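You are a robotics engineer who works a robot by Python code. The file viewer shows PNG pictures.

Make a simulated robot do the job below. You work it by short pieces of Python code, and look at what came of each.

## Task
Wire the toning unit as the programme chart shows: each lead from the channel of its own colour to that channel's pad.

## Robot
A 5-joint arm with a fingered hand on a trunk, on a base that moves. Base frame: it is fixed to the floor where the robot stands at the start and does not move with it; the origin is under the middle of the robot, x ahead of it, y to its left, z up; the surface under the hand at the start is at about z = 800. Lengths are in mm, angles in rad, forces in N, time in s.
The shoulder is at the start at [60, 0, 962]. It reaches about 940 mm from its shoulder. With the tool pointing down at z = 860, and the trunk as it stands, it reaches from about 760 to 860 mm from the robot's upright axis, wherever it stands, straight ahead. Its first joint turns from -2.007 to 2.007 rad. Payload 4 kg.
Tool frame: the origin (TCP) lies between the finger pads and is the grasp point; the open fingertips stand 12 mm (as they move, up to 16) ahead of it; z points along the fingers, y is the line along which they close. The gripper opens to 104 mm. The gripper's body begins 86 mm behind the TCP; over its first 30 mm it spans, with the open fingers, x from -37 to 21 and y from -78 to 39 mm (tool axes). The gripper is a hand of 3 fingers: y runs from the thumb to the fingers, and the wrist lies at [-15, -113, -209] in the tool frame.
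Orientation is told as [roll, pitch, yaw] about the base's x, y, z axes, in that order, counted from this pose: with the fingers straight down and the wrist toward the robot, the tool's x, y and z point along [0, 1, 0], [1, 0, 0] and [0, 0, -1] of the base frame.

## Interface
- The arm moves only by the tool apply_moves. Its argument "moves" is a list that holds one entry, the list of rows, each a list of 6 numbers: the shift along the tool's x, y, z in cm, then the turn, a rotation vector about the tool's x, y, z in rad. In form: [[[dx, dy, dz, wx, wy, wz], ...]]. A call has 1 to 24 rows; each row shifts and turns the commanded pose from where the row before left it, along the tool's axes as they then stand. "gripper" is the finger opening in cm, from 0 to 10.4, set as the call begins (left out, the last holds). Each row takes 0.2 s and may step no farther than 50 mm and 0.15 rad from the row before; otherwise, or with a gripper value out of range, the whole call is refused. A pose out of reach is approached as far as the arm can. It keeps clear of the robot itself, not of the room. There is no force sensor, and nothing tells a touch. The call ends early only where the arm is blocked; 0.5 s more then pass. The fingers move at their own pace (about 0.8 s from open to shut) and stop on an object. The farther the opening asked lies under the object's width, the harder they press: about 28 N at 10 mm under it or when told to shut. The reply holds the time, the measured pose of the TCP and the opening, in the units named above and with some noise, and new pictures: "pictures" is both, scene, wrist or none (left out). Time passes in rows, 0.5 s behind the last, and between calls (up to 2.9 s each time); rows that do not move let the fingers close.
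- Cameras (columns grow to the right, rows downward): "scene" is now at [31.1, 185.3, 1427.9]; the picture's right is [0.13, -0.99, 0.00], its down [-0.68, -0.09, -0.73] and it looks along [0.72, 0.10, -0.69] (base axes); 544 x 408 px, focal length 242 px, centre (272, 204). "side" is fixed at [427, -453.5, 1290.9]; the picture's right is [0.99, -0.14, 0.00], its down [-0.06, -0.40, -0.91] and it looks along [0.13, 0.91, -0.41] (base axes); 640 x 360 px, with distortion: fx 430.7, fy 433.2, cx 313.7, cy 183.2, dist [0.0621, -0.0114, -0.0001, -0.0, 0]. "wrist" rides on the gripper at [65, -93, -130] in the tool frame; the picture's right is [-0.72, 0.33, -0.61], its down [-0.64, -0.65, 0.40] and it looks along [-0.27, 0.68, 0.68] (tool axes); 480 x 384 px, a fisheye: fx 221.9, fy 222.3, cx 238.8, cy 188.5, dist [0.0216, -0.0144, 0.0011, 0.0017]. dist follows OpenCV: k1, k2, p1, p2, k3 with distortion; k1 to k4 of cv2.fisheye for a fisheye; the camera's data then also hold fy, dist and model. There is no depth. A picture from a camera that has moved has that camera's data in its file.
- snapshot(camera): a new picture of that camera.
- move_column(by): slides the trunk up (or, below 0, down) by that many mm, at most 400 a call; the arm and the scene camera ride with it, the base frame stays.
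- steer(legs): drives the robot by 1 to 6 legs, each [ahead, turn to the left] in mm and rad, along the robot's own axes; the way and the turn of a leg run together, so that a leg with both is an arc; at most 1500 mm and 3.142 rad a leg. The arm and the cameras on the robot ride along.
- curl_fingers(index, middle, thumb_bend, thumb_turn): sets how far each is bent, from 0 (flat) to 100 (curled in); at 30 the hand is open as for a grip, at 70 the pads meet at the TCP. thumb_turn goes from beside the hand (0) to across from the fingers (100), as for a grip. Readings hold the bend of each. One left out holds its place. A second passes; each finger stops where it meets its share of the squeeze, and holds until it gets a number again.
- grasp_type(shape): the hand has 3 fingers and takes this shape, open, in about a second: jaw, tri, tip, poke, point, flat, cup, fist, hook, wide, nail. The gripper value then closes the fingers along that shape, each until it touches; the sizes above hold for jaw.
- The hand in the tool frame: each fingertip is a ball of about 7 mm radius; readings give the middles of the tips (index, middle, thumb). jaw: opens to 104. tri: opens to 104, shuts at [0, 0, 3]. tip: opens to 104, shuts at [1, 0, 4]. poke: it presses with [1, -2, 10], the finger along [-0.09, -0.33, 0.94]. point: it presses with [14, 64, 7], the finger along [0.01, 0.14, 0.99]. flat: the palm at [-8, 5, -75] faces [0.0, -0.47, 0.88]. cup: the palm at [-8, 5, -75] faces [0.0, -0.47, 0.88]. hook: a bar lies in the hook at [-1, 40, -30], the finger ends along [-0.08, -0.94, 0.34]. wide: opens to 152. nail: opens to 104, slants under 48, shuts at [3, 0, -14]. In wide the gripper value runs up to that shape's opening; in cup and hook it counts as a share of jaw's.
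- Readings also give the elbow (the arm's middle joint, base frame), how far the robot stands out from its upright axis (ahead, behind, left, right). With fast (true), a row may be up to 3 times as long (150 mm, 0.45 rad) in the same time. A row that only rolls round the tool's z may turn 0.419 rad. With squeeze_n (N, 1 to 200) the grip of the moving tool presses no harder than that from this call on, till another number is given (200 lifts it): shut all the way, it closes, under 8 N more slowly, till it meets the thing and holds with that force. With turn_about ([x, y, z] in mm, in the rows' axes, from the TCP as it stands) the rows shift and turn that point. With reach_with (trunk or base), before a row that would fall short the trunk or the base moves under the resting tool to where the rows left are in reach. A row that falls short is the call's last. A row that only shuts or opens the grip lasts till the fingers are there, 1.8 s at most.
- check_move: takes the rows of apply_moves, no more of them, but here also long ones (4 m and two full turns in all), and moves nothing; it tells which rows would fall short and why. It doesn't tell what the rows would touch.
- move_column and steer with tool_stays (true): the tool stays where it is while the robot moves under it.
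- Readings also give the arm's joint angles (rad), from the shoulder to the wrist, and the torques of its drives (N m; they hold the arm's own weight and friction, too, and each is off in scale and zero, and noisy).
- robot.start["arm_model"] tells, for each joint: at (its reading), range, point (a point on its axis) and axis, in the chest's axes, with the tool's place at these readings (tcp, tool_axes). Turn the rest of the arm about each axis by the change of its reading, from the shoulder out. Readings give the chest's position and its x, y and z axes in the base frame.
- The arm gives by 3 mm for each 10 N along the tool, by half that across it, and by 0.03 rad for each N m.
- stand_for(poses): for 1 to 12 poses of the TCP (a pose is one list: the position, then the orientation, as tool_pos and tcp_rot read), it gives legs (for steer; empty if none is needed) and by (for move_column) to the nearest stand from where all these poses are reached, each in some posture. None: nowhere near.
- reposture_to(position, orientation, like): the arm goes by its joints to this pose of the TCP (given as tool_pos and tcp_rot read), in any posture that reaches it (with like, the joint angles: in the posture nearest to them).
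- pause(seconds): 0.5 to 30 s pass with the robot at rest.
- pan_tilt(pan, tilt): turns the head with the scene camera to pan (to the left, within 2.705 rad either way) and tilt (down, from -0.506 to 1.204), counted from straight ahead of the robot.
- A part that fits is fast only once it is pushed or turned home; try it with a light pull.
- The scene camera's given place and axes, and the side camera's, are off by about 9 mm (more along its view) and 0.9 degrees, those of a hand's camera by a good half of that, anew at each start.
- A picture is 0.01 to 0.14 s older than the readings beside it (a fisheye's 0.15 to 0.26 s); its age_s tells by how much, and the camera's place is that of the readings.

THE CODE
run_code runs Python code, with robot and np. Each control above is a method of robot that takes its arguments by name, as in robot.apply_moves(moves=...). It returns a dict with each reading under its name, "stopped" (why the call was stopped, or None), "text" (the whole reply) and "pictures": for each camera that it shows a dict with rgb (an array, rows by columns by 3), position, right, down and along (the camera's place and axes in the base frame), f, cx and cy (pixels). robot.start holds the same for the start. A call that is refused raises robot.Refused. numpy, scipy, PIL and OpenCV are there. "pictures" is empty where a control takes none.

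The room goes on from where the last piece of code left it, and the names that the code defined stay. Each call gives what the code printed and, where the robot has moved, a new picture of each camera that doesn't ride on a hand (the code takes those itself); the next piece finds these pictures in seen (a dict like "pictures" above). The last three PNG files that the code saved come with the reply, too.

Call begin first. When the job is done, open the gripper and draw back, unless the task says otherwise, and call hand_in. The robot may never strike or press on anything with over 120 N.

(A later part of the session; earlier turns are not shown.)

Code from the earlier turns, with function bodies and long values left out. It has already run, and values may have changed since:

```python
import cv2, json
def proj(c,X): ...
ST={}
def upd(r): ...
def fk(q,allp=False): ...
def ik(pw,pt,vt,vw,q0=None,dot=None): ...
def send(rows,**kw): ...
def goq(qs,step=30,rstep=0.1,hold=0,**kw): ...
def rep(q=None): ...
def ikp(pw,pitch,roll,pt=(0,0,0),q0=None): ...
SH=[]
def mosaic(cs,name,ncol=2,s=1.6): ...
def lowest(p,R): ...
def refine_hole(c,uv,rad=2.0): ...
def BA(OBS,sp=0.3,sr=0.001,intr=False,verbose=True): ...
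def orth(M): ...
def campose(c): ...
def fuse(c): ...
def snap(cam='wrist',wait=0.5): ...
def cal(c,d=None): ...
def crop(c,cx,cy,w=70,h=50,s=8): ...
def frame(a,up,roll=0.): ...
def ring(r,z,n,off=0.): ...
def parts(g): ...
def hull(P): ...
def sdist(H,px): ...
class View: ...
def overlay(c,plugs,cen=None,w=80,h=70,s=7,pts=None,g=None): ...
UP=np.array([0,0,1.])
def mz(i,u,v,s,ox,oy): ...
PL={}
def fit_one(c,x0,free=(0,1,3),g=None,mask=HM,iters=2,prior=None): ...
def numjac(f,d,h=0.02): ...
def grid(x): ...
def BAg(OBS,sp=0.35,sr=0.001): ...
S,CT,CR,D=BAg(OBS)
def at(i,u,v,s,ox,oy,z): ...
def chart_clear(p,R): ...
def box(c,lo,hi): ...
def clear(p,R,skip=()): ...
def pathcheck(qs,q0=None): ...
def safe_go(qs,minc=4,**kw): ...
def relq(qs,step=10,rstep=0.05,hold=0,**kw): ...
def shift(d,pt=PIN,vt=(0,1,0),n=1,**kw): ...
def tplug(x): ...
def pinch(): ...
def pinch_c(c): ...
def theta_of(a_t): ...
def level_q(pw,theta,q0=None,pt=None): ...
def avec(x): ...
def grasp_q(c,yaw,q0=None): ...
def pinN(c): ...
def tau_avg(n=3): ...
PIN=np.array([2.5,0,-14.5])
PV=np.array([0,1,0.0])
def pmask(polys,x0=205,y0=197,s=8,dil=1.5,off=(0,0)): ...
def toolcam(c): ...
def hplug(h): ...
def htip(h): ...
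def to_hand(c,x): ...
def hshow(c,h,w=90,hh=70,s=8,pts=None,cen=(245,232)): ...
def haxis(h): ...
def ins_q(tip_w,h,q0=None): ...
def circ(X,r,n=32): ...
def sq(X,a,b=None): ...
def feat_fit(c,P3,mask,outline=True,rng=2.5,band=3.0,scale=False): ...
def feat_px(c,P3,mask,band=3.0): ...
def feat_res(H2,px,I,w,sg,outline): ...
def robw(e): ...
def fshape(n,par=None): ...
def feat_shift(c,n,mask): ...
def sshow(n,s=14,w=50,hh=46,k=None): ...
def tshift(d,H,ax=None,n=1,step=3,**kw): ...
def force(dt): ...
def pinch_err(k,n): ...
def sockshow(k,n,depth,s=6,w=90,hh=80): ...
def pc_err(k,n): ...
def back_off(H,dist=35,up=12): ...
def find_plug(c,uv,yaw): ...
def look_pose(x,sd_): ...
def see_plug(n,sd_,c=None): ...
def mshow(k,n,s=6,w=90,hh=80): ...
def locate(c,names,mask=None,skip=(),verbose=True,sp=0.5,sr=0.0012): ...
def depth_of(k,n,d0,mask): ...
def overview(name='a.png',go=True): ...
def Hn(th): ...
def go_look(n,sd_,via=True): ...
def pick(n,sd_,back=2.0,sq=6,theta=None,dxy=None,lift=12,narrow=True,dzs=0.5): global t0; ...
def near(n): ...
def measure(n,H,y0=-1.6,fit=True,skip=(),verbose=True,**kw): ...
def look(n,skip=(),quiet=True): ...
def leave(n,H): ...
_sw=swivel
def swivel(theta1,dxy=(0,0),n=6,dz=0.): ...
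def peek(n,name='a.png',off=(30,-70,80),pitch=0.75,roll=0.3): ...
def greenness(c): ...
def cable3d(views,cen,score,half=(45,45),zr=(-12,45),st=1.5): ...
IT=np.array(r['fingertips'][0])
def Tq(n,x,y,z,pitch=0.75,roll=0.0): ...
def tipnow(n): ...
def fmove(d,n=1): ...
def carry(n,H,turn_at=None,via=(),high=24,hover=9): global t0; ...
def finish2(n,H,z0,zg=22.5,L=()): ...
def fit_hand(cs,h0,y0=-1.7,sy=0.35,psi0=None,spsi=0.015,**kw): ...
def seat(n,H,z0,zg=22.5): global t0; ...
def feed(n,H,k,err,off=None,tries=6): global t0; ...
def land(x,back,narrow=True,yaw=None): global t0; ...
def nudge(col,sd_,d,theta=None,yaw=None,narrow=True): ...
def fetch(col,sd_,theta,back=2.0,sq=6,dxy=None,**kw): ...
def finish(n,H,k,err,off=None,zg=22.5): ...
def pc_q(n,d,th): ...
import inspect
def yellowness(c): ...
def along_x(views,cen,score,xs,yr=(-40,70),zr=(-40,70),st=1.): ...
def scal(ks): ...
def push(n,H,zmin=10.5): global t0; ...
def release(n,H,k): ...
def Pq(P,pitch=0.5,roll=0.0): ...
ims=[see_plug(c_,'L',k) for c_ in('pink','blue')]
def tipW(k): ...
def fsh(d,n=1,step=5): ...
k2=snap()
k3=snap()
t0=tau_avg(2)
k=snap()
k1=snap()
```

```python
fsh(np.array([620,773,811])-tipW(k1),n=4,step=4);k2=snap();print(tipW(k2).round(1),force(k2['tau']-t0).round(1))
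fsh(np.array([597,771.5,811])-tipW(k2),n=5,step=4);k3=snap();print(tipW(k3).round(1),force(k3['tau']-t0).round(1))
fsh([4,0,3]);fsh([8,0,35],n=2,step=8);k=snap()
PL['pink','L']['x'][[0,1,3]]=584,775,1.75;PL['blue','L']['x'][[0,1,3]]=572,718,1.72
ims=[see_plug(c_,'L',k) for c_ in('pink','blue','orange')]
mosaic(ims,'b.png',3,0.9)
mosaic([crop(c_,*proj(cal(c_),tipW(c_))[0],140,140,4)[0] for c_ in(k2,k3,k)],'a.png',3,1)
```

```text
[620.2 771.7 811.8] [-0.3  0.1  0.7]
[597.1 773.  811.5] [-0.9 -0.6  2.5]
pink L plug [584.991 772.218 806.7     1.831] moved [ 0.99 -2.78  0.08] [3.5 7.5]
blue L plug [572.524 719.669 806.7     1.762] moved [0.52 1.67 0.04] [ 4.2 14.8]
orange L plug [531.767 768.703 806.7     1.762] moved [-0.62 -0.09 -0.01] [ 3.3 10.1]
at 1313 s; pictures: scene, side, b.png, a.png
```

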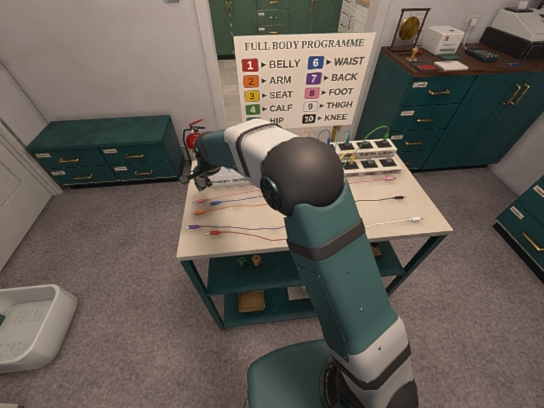

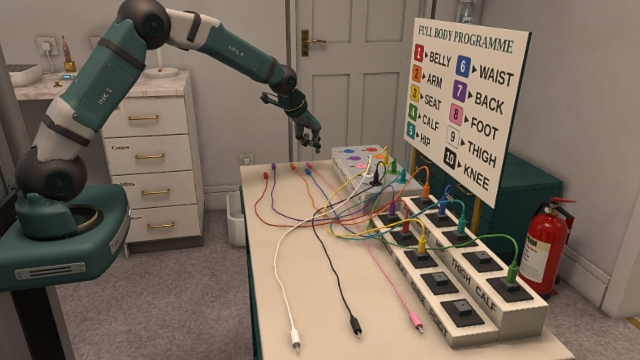

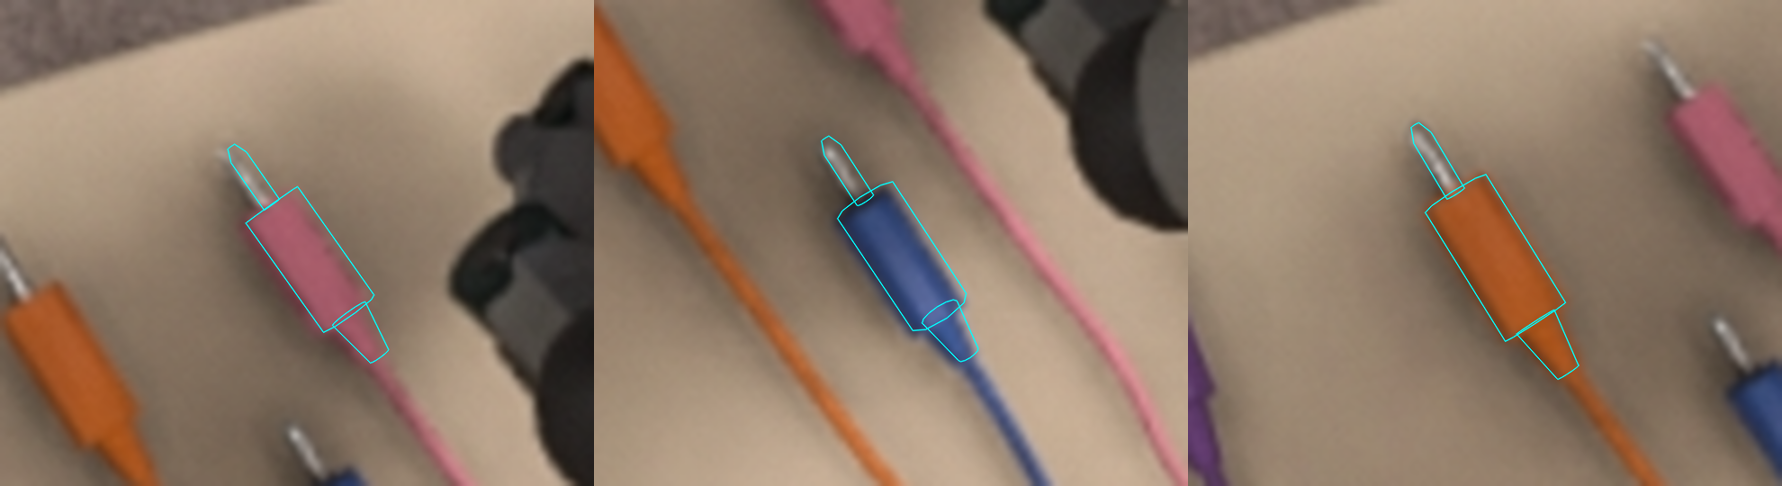

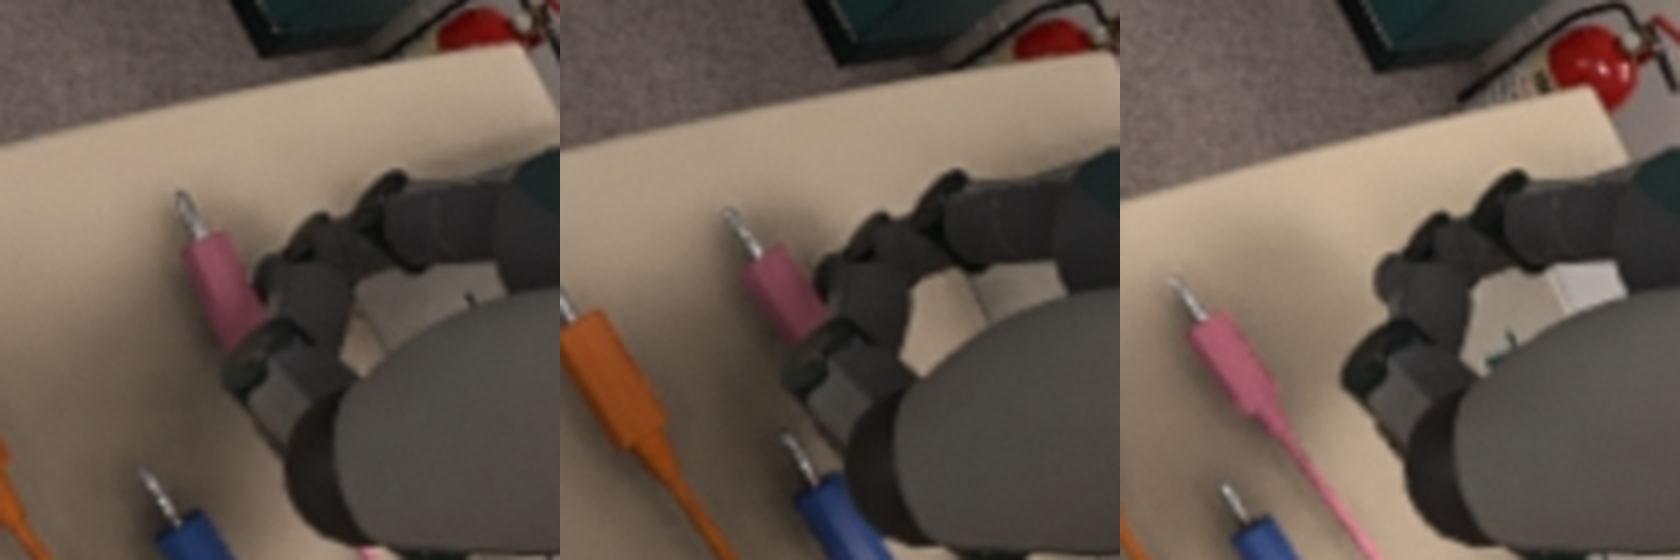

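```python
goq([Pq([590,760,920])],step=15)
upd(robot.grasp_type(shape='nail'));send([[0.]*6]*3,gripper=2.0,squeeze_n=6)
x=PL['pink','L']['x']
for yaw in(1.83,1.75,1.68):
    q,e,a=grasp_q(np.r_[x[:2]-3*avec(x)[:2],808.5],yaw);q2=level_q(np.r_[x[:2]-3*avec(x)[:2]+[-8,0],808.5],46,q)[0];print(yaw,theta_of(a),clear(*fk(q)),clear(*fk(q2)),(fk(q2)[1]@PV).round(2))
print(clear(*fk(look_pose(x,'L'))))
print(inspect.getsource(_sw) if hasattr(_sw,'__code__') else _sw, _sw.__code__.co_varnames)
```

```text
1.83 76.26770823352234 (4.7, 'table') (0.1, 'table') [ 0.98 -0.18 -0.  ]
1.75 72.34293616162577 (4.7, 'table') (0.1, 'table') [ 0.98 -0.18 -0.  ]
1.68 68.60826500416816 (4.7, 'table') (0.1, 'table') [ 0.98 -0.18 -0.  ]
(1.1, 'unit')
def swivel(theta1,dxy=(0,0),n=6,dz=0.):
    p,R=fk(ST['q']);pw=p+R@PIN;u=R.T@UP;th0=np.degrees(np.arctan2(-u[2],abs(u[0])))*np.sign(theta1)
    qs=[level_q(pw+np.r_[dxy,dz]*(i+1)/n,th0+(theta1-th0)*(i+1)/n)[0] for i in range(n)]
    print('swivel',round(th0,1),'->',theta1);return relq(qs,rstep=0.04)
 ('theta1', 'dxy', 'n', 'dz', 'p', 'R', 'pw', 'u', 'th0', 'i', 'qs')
at 1318 s; pictures: scene, side
```

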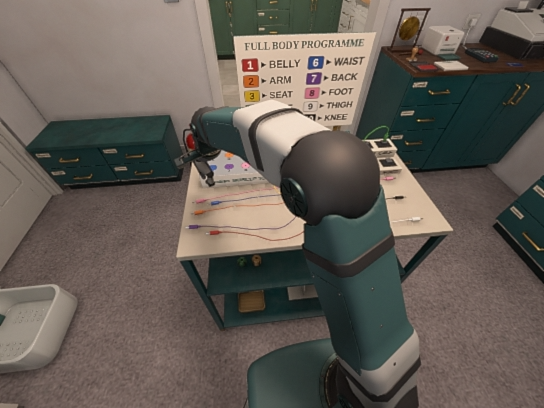

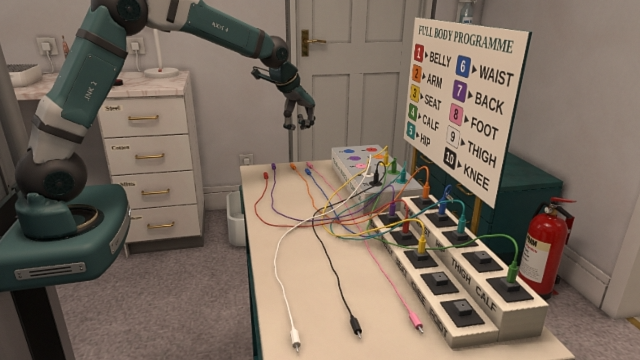

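```python
def look_pose(x,sd_):
    c=np.r_[x[:2],838]+avec(x)*(-35 if sd_=='L' else 20)
    if sd_=='L': c[0]=min(c[0],577)
    return grasp_q(c,min(x[3],1.75) if sd_=='L' else x[3])[0]
n,H,k,err=fetch('pink','L',46,back=3,dxy=(3,1),high=45)
```

```text
pink L plug [583.633 771.8   806.7     1.825] moved [-1.36 -0.42 -0.01] [ 4.5 10. ]
theta 76.0 [  0.1   0.9 813.7] [  0.3   0.3 808.6] 0.6 [  0.3   0.2 808.6] 0.8 [  0.1   0.3 807.9] 2.9 closed [  0.6  -0.1 807.5] 8.7 [-0.4 -0.8  2.4]
swivel 75.8 -> 46
  lifted w 7.2
  hand [  4.7  -1.7 -13. ] [59. -1. -0.] [27.3 -2.4  0.8] [ 4.7 13.5]
  turned [  5.4  -1.4 -12.2] [64. -0. -3.] [29.1 -1.5 -0.5] [ 7.6 17.1] w 7.2
  clear (18.2, 'plug_white')
  tip [2.1 0.  9.8] ax [ 0.03 -0.02] hand [28.5 -1.7  0.4] 61.0 sd 0.4 pz 39.3 Fz 0.9
at 1353 s; pictures: scene, side, a.png, b.png
```

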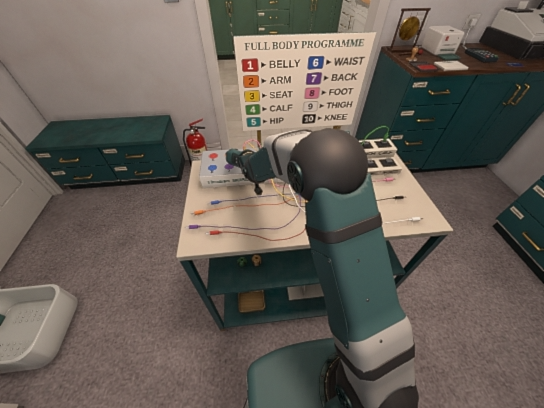

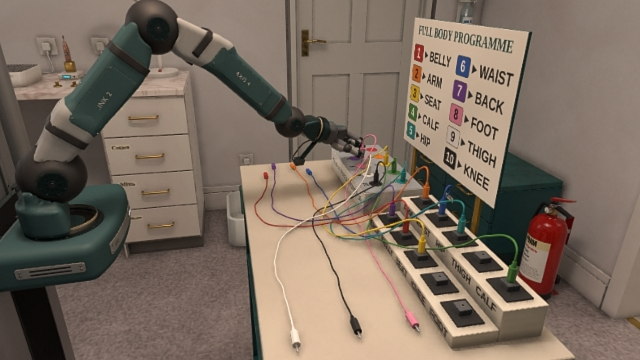

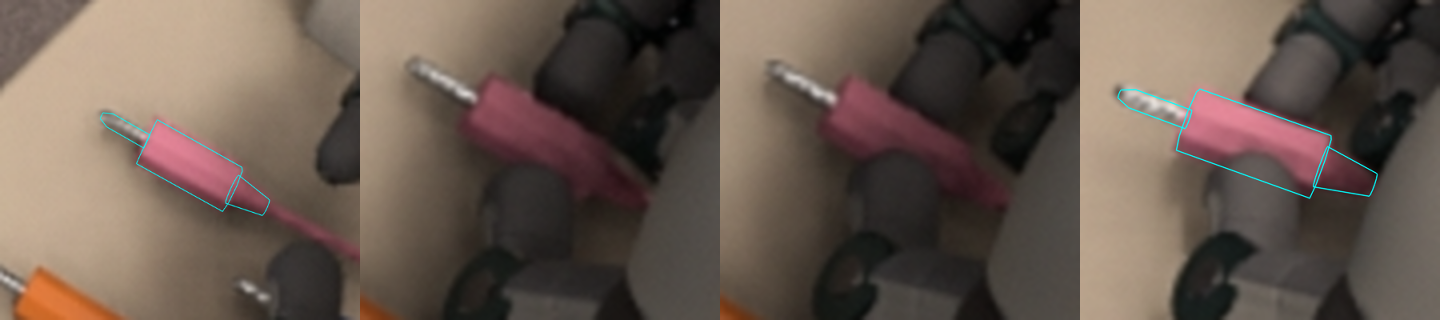

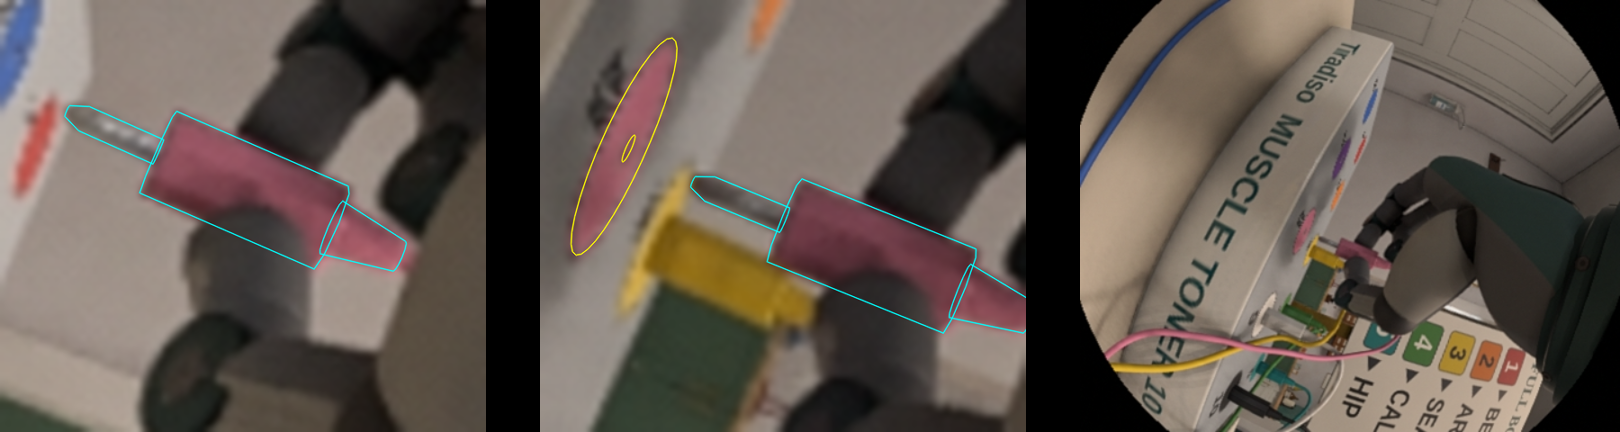

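```python
ok,H,z0,k=finish(n,H,k,err,zg=23)
```

```text
ready [0.6 0.1 2.5] hand [28.4 -1.5  0.5] 61: [ 1.8  0.1 -0.9]/-0 [ 1.4 -0.  -3. ]/1 steep [ 1.3  0.1 -4.1]/-1 [ 0.7  0.1 -3.9]/2 [ 0.8  0.1 -6.2]/1
  21.3/2 20.2/3 open 20.8/-0 22.6/-1 grip[0.3 0.1] 24.2/0 w6.0 18.6/5 14.0/8 12.9/12 12.3/16 10.6/19 unload 11.7/2 13.2/-3 12.9/1 DEPTH 13.1
at 1388 s; pictures: scene, side, c.png
```

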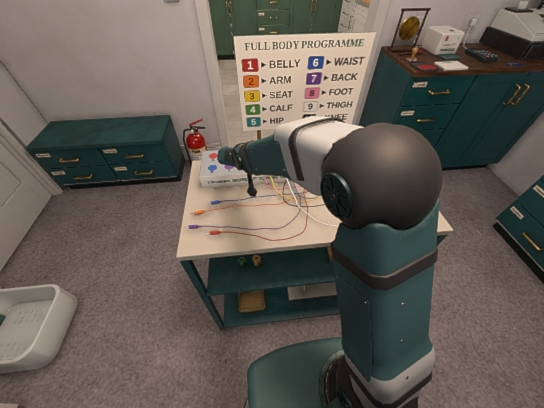

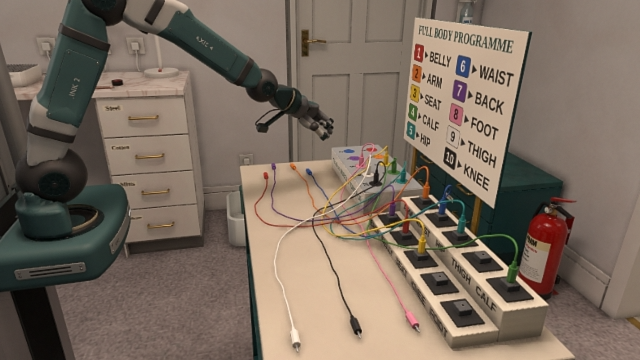

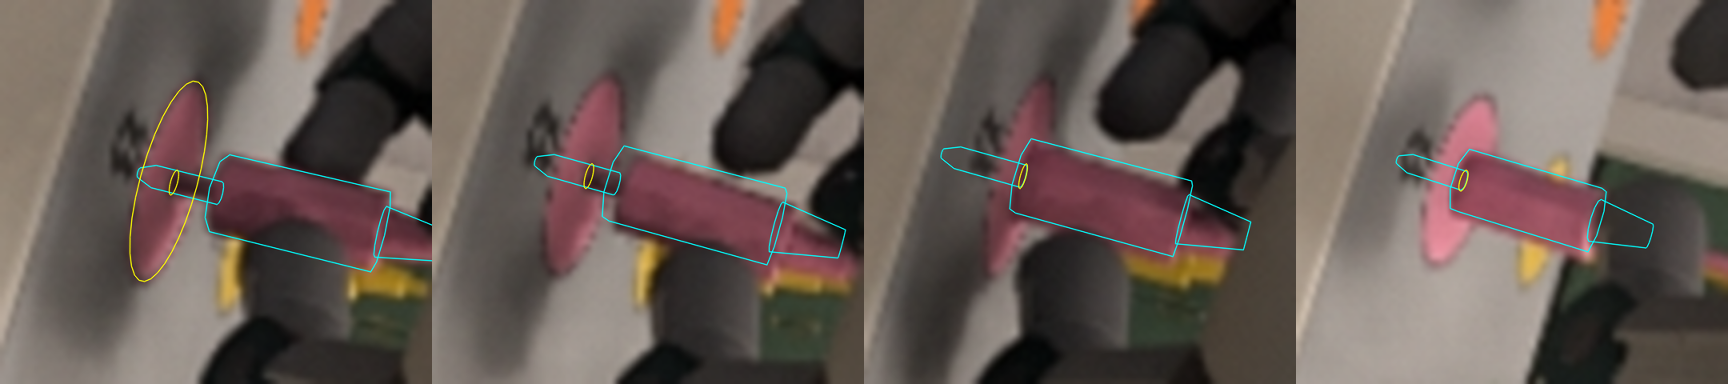

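```python
for th in(50,56,62,66):
    h=Hn(th);q=ins_q(S['orange']+[0,0,-6],h);p,R=fk(q);print(th,clear(p,R),(p+R@np.array([72,-101,-137])-S['pink']).round(0))
n,H,k,err=fetch('orange','L',46,back=3,high=50)
```

```text
50 (14.3, 'unit') [-102.   24.   47.]
56 (14.2, 'unit') [-102.   18.   33.]
62 (14.2, 'unit') [-100.   12.   18.]
66 (14.1, 'unit') [-99.   9.   8.]
orange L plug [531.795 768.307 806.7     1.769] moved [ 0.03 -0.4   0.01] [ 4.3 10.5]
theta 71.2 [  0.7  -1.1 813.7] [ -0.2  -0.2 808.8] 0.2 [ -0.2  -0.2 808.4] 2.1 closed [  0.4  -0.4 807.5] 9.2 [0.6 0.2 0.2]
swivel 71.3 -> 46
  lifted w 8.4
  hand [  5.5  -1.6 -12.6] [55. -2.  0.] [27.  -2.4  2.7] [ 5. 16.]
  turned [  5.8  -1.4 -12.2] [58. -0. -3.] [28.2 -1.6  1.9] [ 6.  11.9] w 8.4
  clear (16.9, 'plug_yellow')
  tip [1.9 3.3 9.6] ax [ 0.01 -0.01] hand [27.9 -2.   2.4] 57.0 sd 0.4 pz 39.7 Fz 0.0
at 1424 s; pictures: scene, side, a.png, b.png
```

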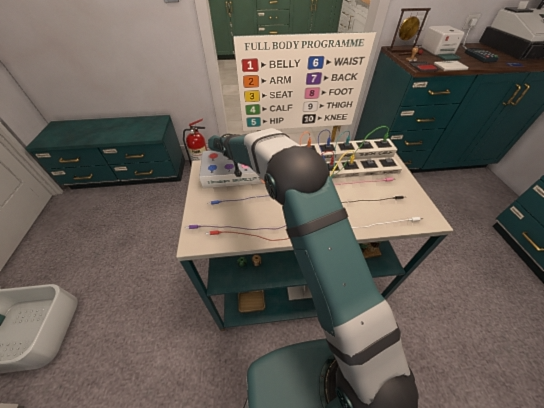

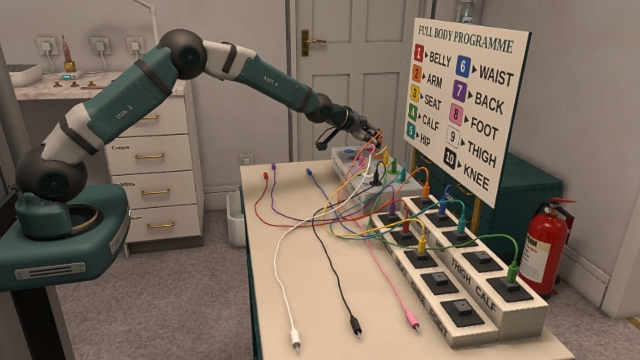

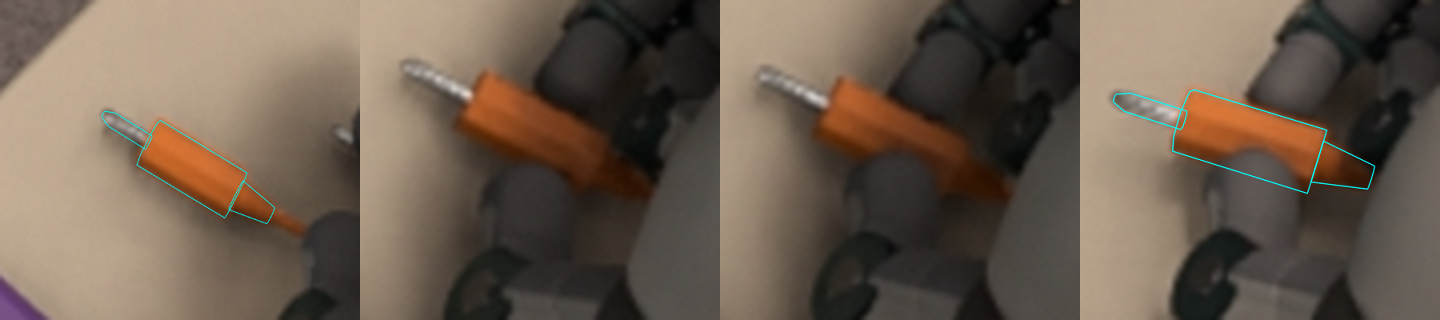

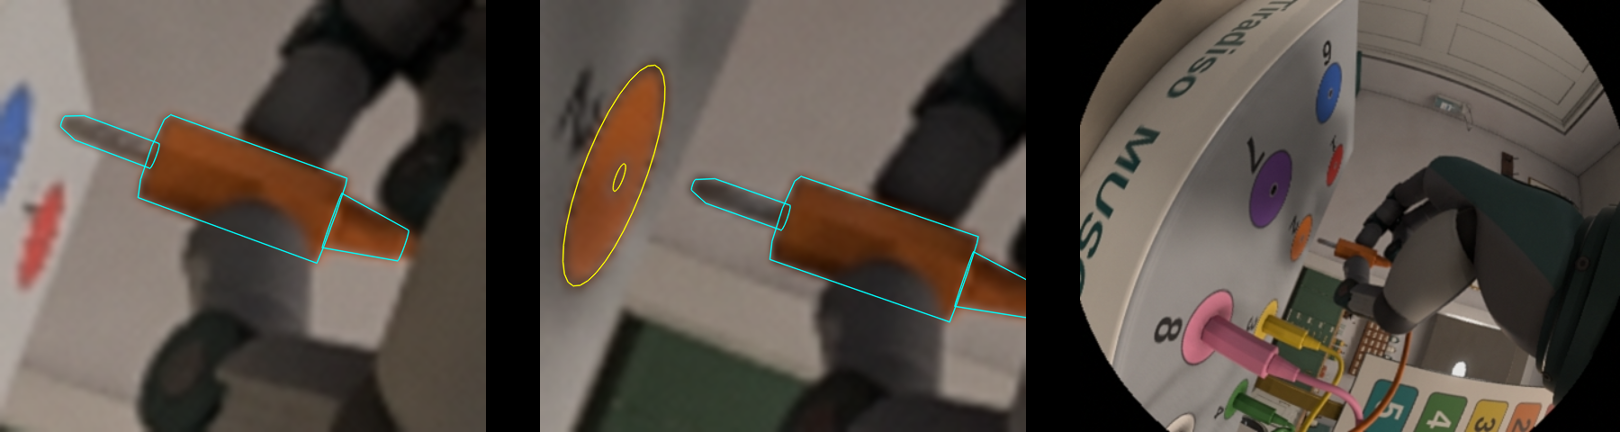

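```python
ok,H,z0,k=finish(n,H,k,err,zg=23)
```

```text
ready [0.8 0.4 1.9] hand [27.7 -1.8  2.6] 56: [ 0.9  0.4 -0.6]/0 [ 1.9  0.5 -2.3]/0 [ 2.3  0.8 -3.3]/2 steep [ 1.3  0.3 -4.1]/1 [ 1.4  0.2 -4.7]/3 [ 2.3  0.4 -7. ]/3
  20.8/3 open 22.2/0 23.2/0 grip[0.3 0.1] 23.5/1 w6.6 21.3/10 16.0/8 14.8/13 14.5/17 unload 15.1/1 15.7/-1 16.3/-5 17.3/1 DEPTH 13.6
at 1457 s; pictures: scene, side, c.png
```

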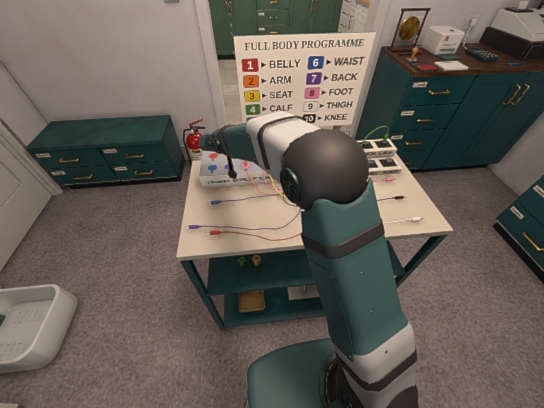

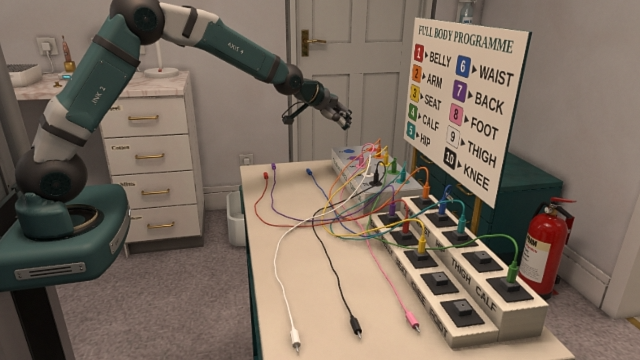

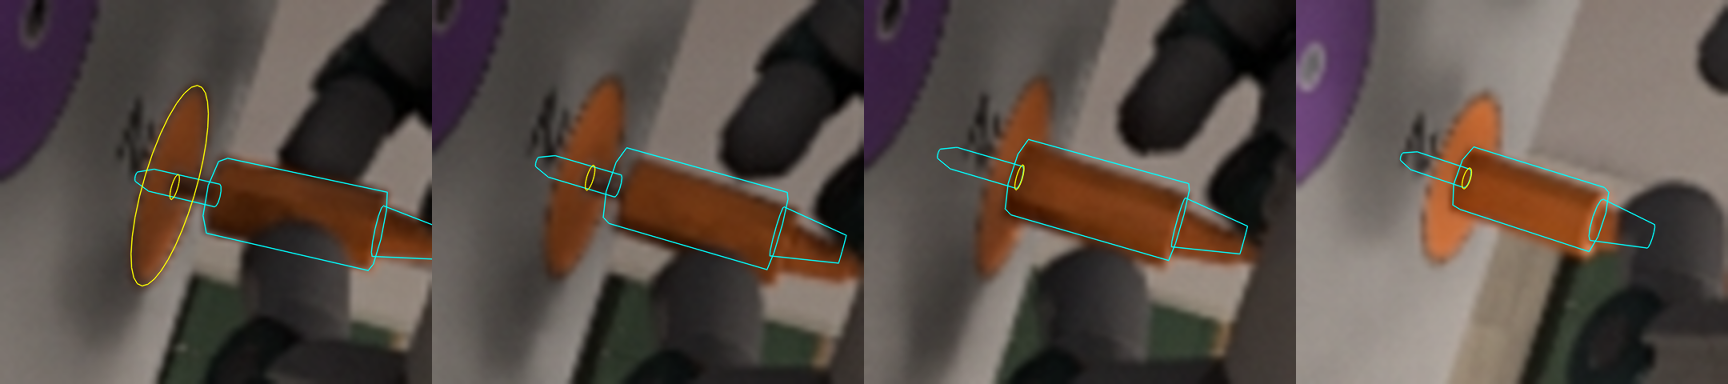

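```python
k=snap();a=cv2.resize(k['rgb'],(660,528))
im=go_look('purple','L');k=SH[-1]
mosaic([a,im,cv2.resize(k['rgb'],(660,528))],'a.png',3,0.9)
```

```text
purple L plug [473.532 777.186 806.7     1.605] moved [2.66 6.64 0.13] [ 4.2 11.4]
at 1464 s; pictures: scene, side, a.png
```

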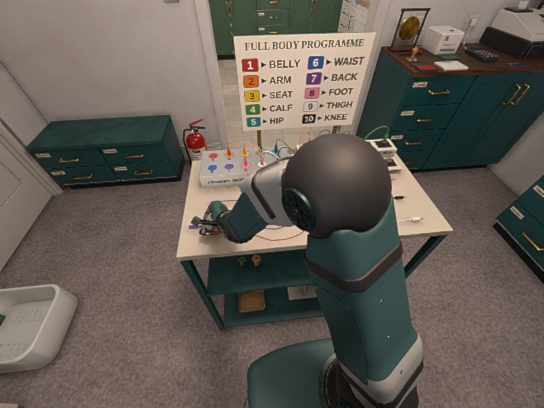

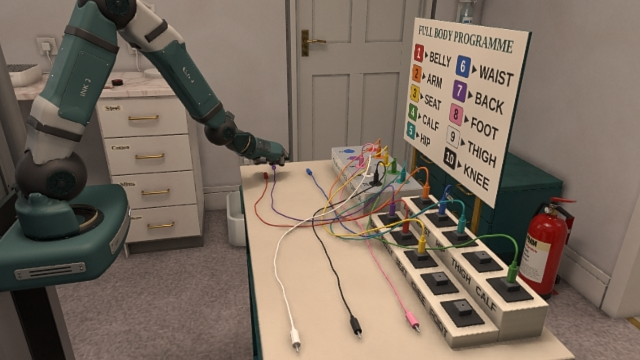

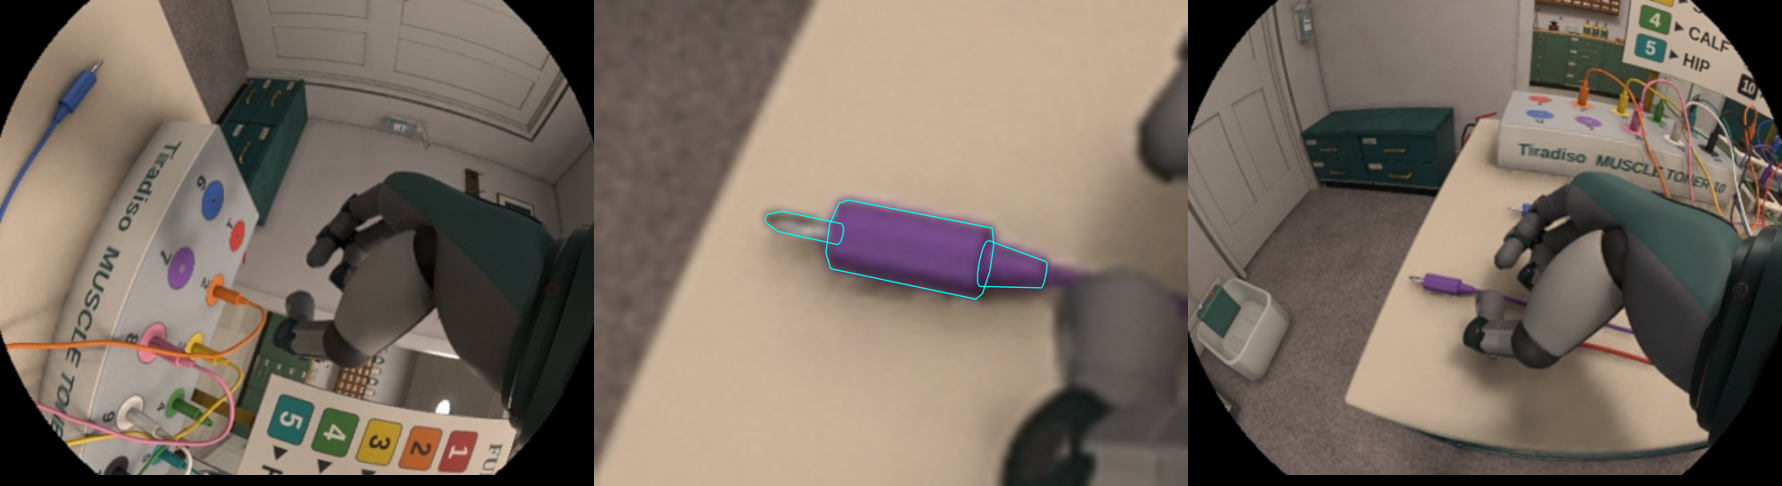

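```python
def go_look(n,sd_,via=True):
    x=PL[n,sd_]['x'];ql=look_pose(x,sd_);p,R=fk(ql);qh=ik(p+R@PIN+UP*90,PIN,PV,R@PV,ql)[0]
    pn=ST['p'];qs=[]
    if np.linalg.norm((pn-p)[:2])>150:
        mid=(pn+p)/2;mid[0]=min(mid[0],560);mid[2]=990;qs.append(ikp(mid,0.8,(ST['q'][4]+ql[4])/2)[0])
    safe_go(qs+([qh] if np.linalg.norm(pn-p)>45 else [])+[ql],gripper=2.0,squeeze_n=6)
    return see_plug(n,sd_)
n,H,k,err=fetch('purple','L',46,back=3,high=50)
```

```text
purple L plug [472.79  776.459 806.7     1.609] moved [-0.74 -0.73  0.  ] [ 3.6 10.5]
theta 56.7 [ -0.3   0.4 814.4] [ -0.1  -0.5 808.6] -1.1 [ -0.3  -0.6 808.1] 1.6 closed [ -0.4  -0.5 808.8] 9.0 [2.  0.7 0.5]
swivel 56.8 -> 46
  lifted w 7.9
  hand [  5.4  -1.8 -12.8] [55. -1. -1.] [27.2 -2.1  2.3] [ 5.  16.9]
  turned [  5.7  -1.7 -12.5] [58.  0. -2.] [28.2 -1.7  1.3] [ 5.7 11.1] w 7.9
  clear (15.7, 'plug_pink')
  tip [-0.7  1.5  6.8] ax [-0.01 -0.01] hand [28.4 -1.9  1. ] 59.0 sd 0.5 pz 36.6 Fz 0.3
at 1493 s; pictures: scene, side, a.png, b.png
```

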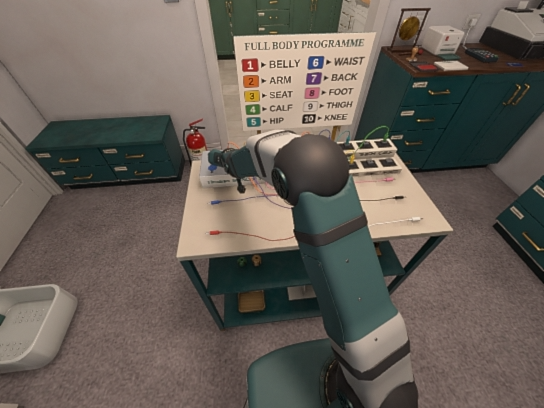

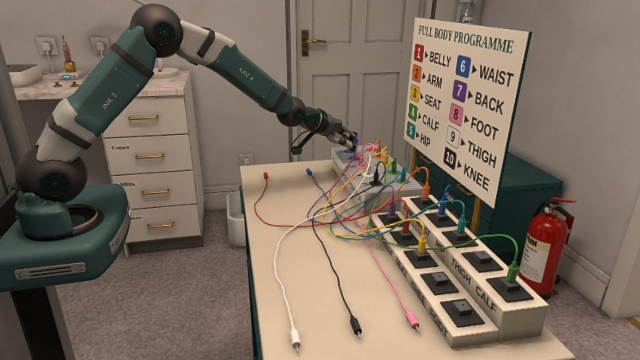

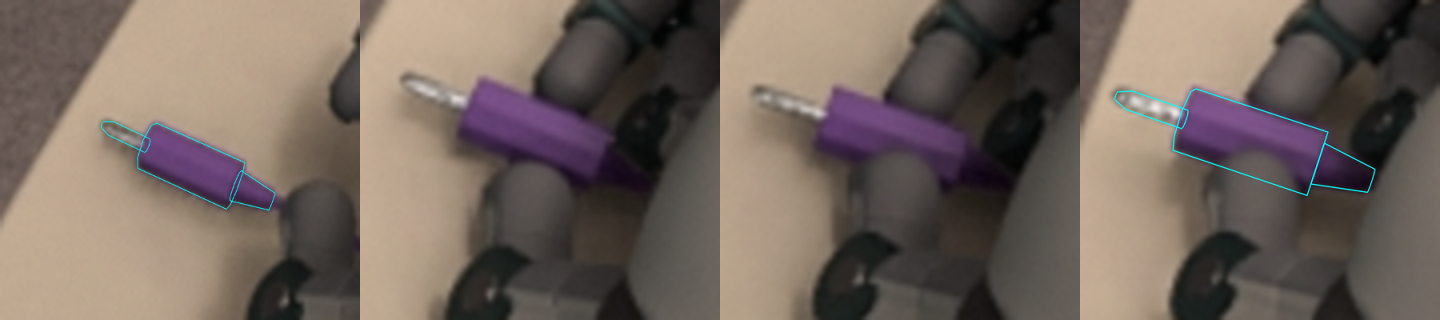

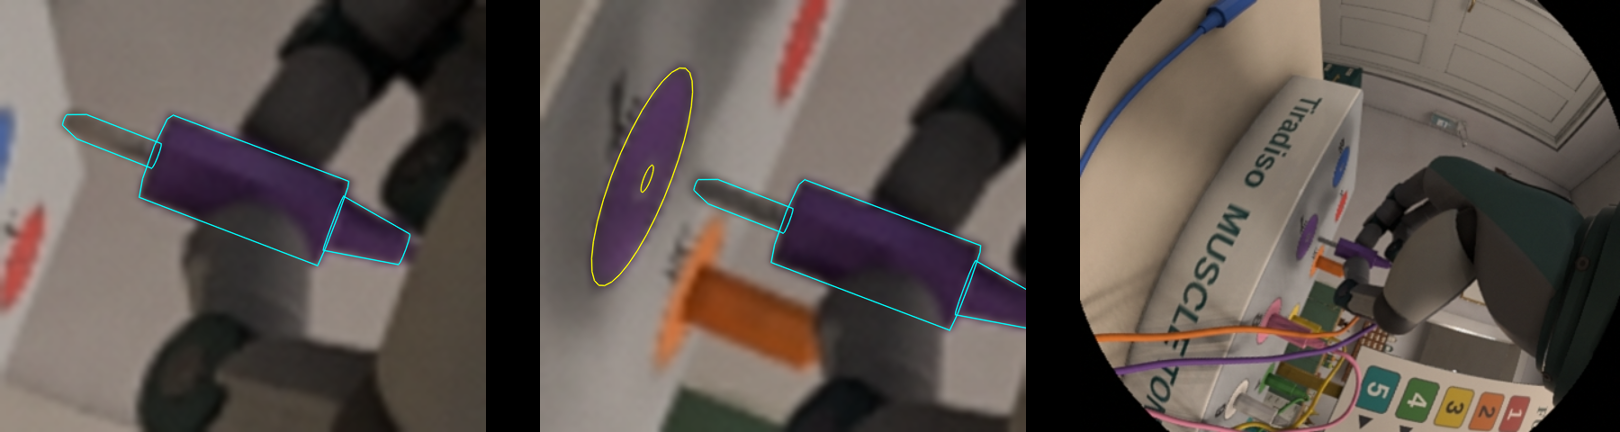

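```python
ok,H,z0,k=finish(n,H,k,err,zg=23)
```

```text
ready [0.3 0.5 2.5] hand [28.3 -1.9  1.2] 58: [ 1.1  0.1 -1.3]/-1 [ 1.9  0.6 -2.2]/0 [ 0.4  0.1 -3. ]/2 steep [ 0.7  0.1 -4.1]/0 [ 1.6  0.3 -4.3]/2 [ 1.3  0.3 -4.5]/4 [ 1.9  0.4 -7.2]/2
  19.7/3 open 20.3/-0 22.4/-1 grip[-0.1 -0.6] 22.7/-0 w6.5 20.8/8 15.3/8 14.1/12 13.9/17 unload 14.7/2 15.8/-4 15.4/2 DEPTH 13.5
at 1527 s; pictures: scene, side, c.png
```

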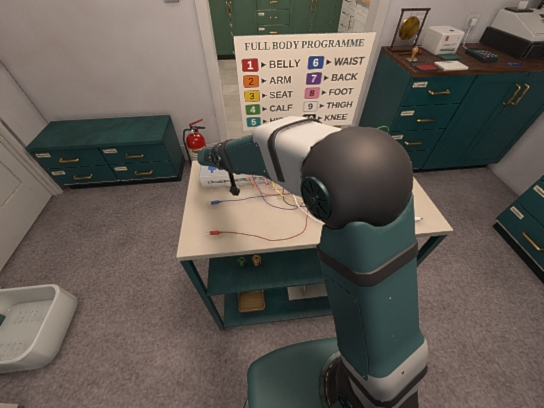

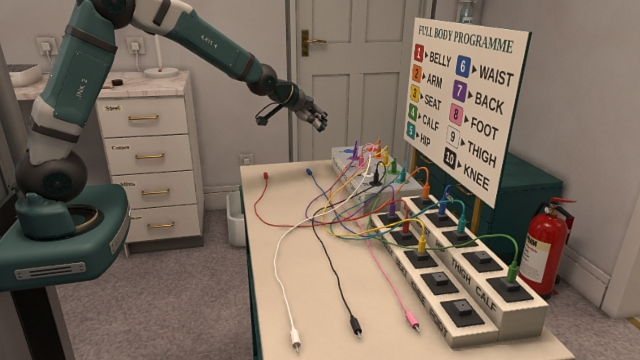

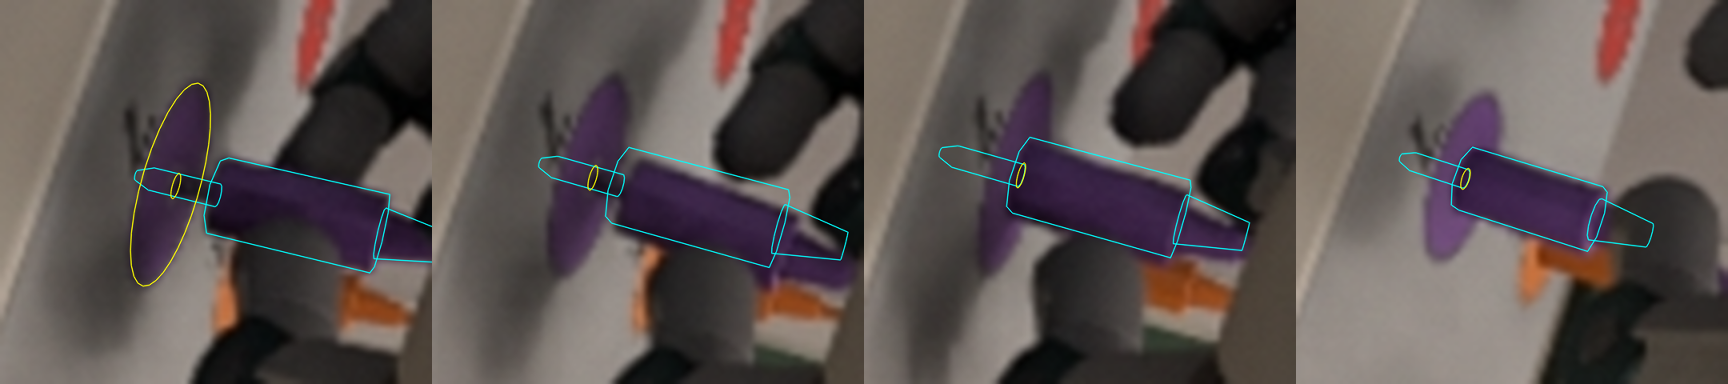

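```python
im=go_look('red','L')
mosaic([im,cv2.resize(SH[-1]['rgb'],(660,528))],'c.png',2,0.8)
n,H,k,err=fetch('red','L',46,back=3,high=50,turn_at=[580,700,905])
```

```text
red L plug [452.411 708.801 806.7     1.62 ] moved [-0.55 -3.29 -0.01] [ 5.2 11.7]
red L plug [452.335 708.675 806.7     1.625] moved [-0.08 -0.13  0.  ] [ 5.2 11.7]
theta 63.5 [  0.9  -1.  814.6] [ -0.2   0.1 808.7] -0.4 [ -0.2   0.2 808.1] 1.8 closed [ -0.2   0.1 808.1] 8.1 [1.1 1.5 0.7]
swivel 63.3 -> 46
  lifted w 9.2
  hand [  3.8  -1.5 -13.2] [58. -1. -1.] [26.2 -1.7  0.7] [ 4.4 16.4]
  turned [  3.8  -1.3 -12.8] [61.  0. -1.] [26.9 -1.1  0.2] [ 4.9 10.9] w 9.2
  clear (14.1, 'plug_orange')
  tip [0.8 1.9 9.3] ax [ 0.01 -0.02] hand [26.6 -1.3  0.6] 60.0 sd 0.5 pz 37.3 Fz 0.4
at 1563 s; pictures: scene, side, c.png, a.png, b.png
```

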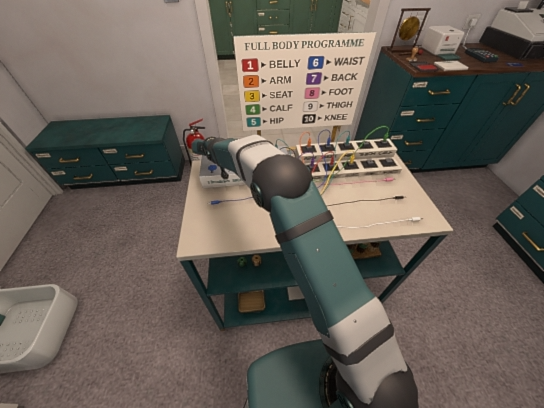

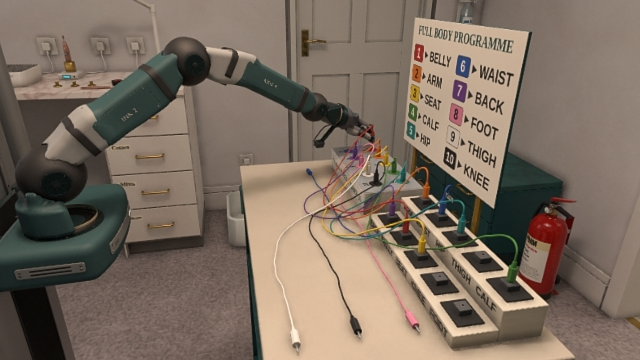

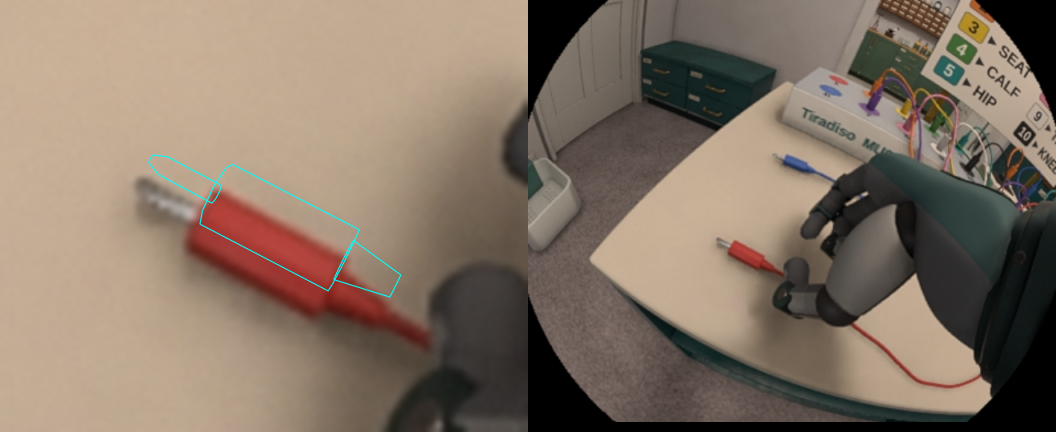

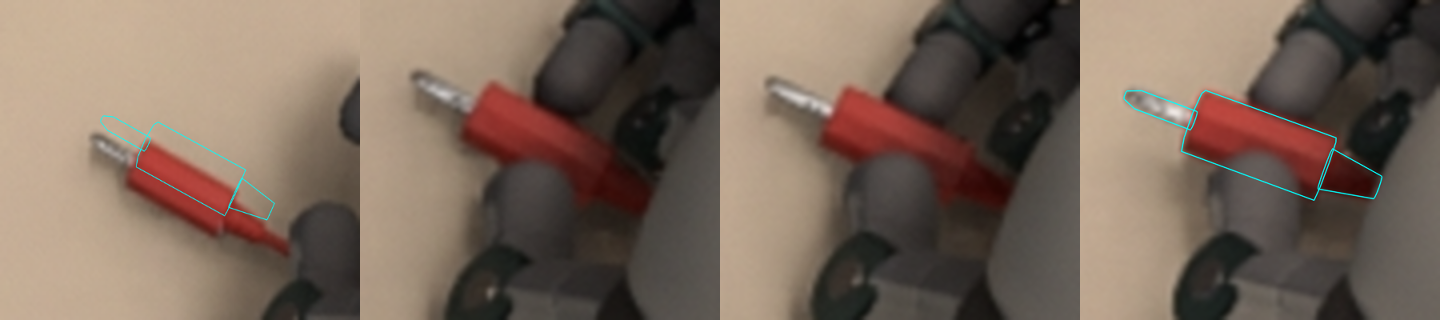

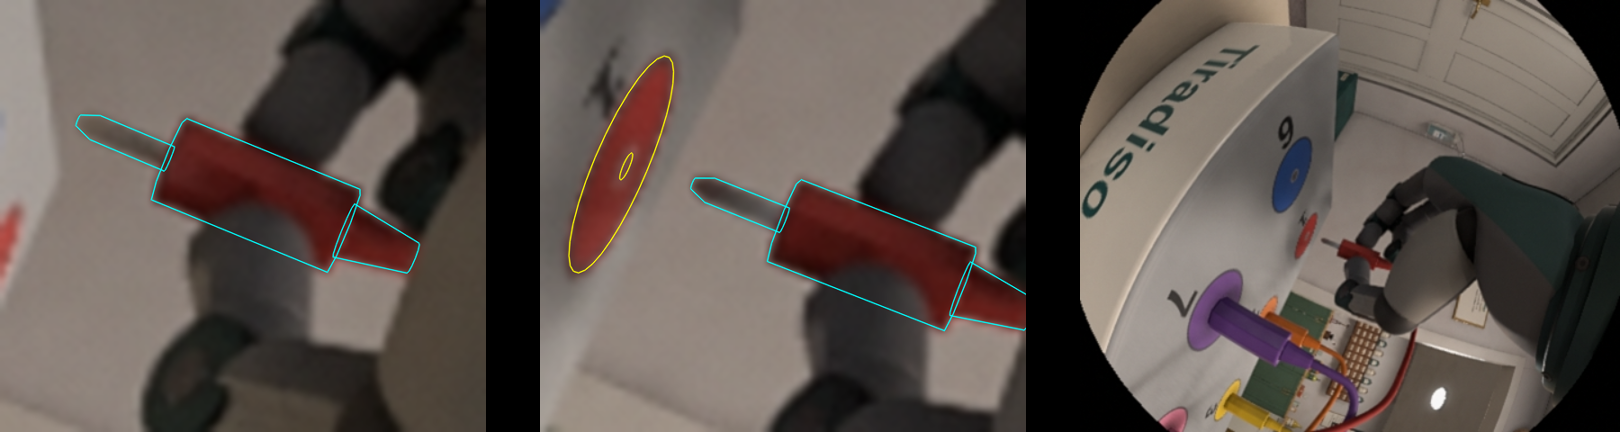

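```python
ok,H,z0,k=finish(n,H,k,err,zg=23)
```

```text
ready [1.2 0.7 2.5] hand [26.6 -1.5  0.6] 60: [ 1.3  0.8 -0.2]/1 [ 0.2  0.3 -0.3]/2 [ 2.9  0.2 -0.5]/1 [ 2.3  0.  -5.1]/2 steep [ 1.5  0.7 -7.9]/1
  20.3/1 18.7/1 open 18.0/-0 23.3/-1 grip[-0.  -0.1] 23.5/-0 w6.8 20.1/6 18.6/11 16.4/15 13.7/14 12.7/17 unload 14.2/3 15.6/-1 15.6/-5 17.6/3 DEPTH 9.4
at 1600 s; pictures: scene, side, c.png
```

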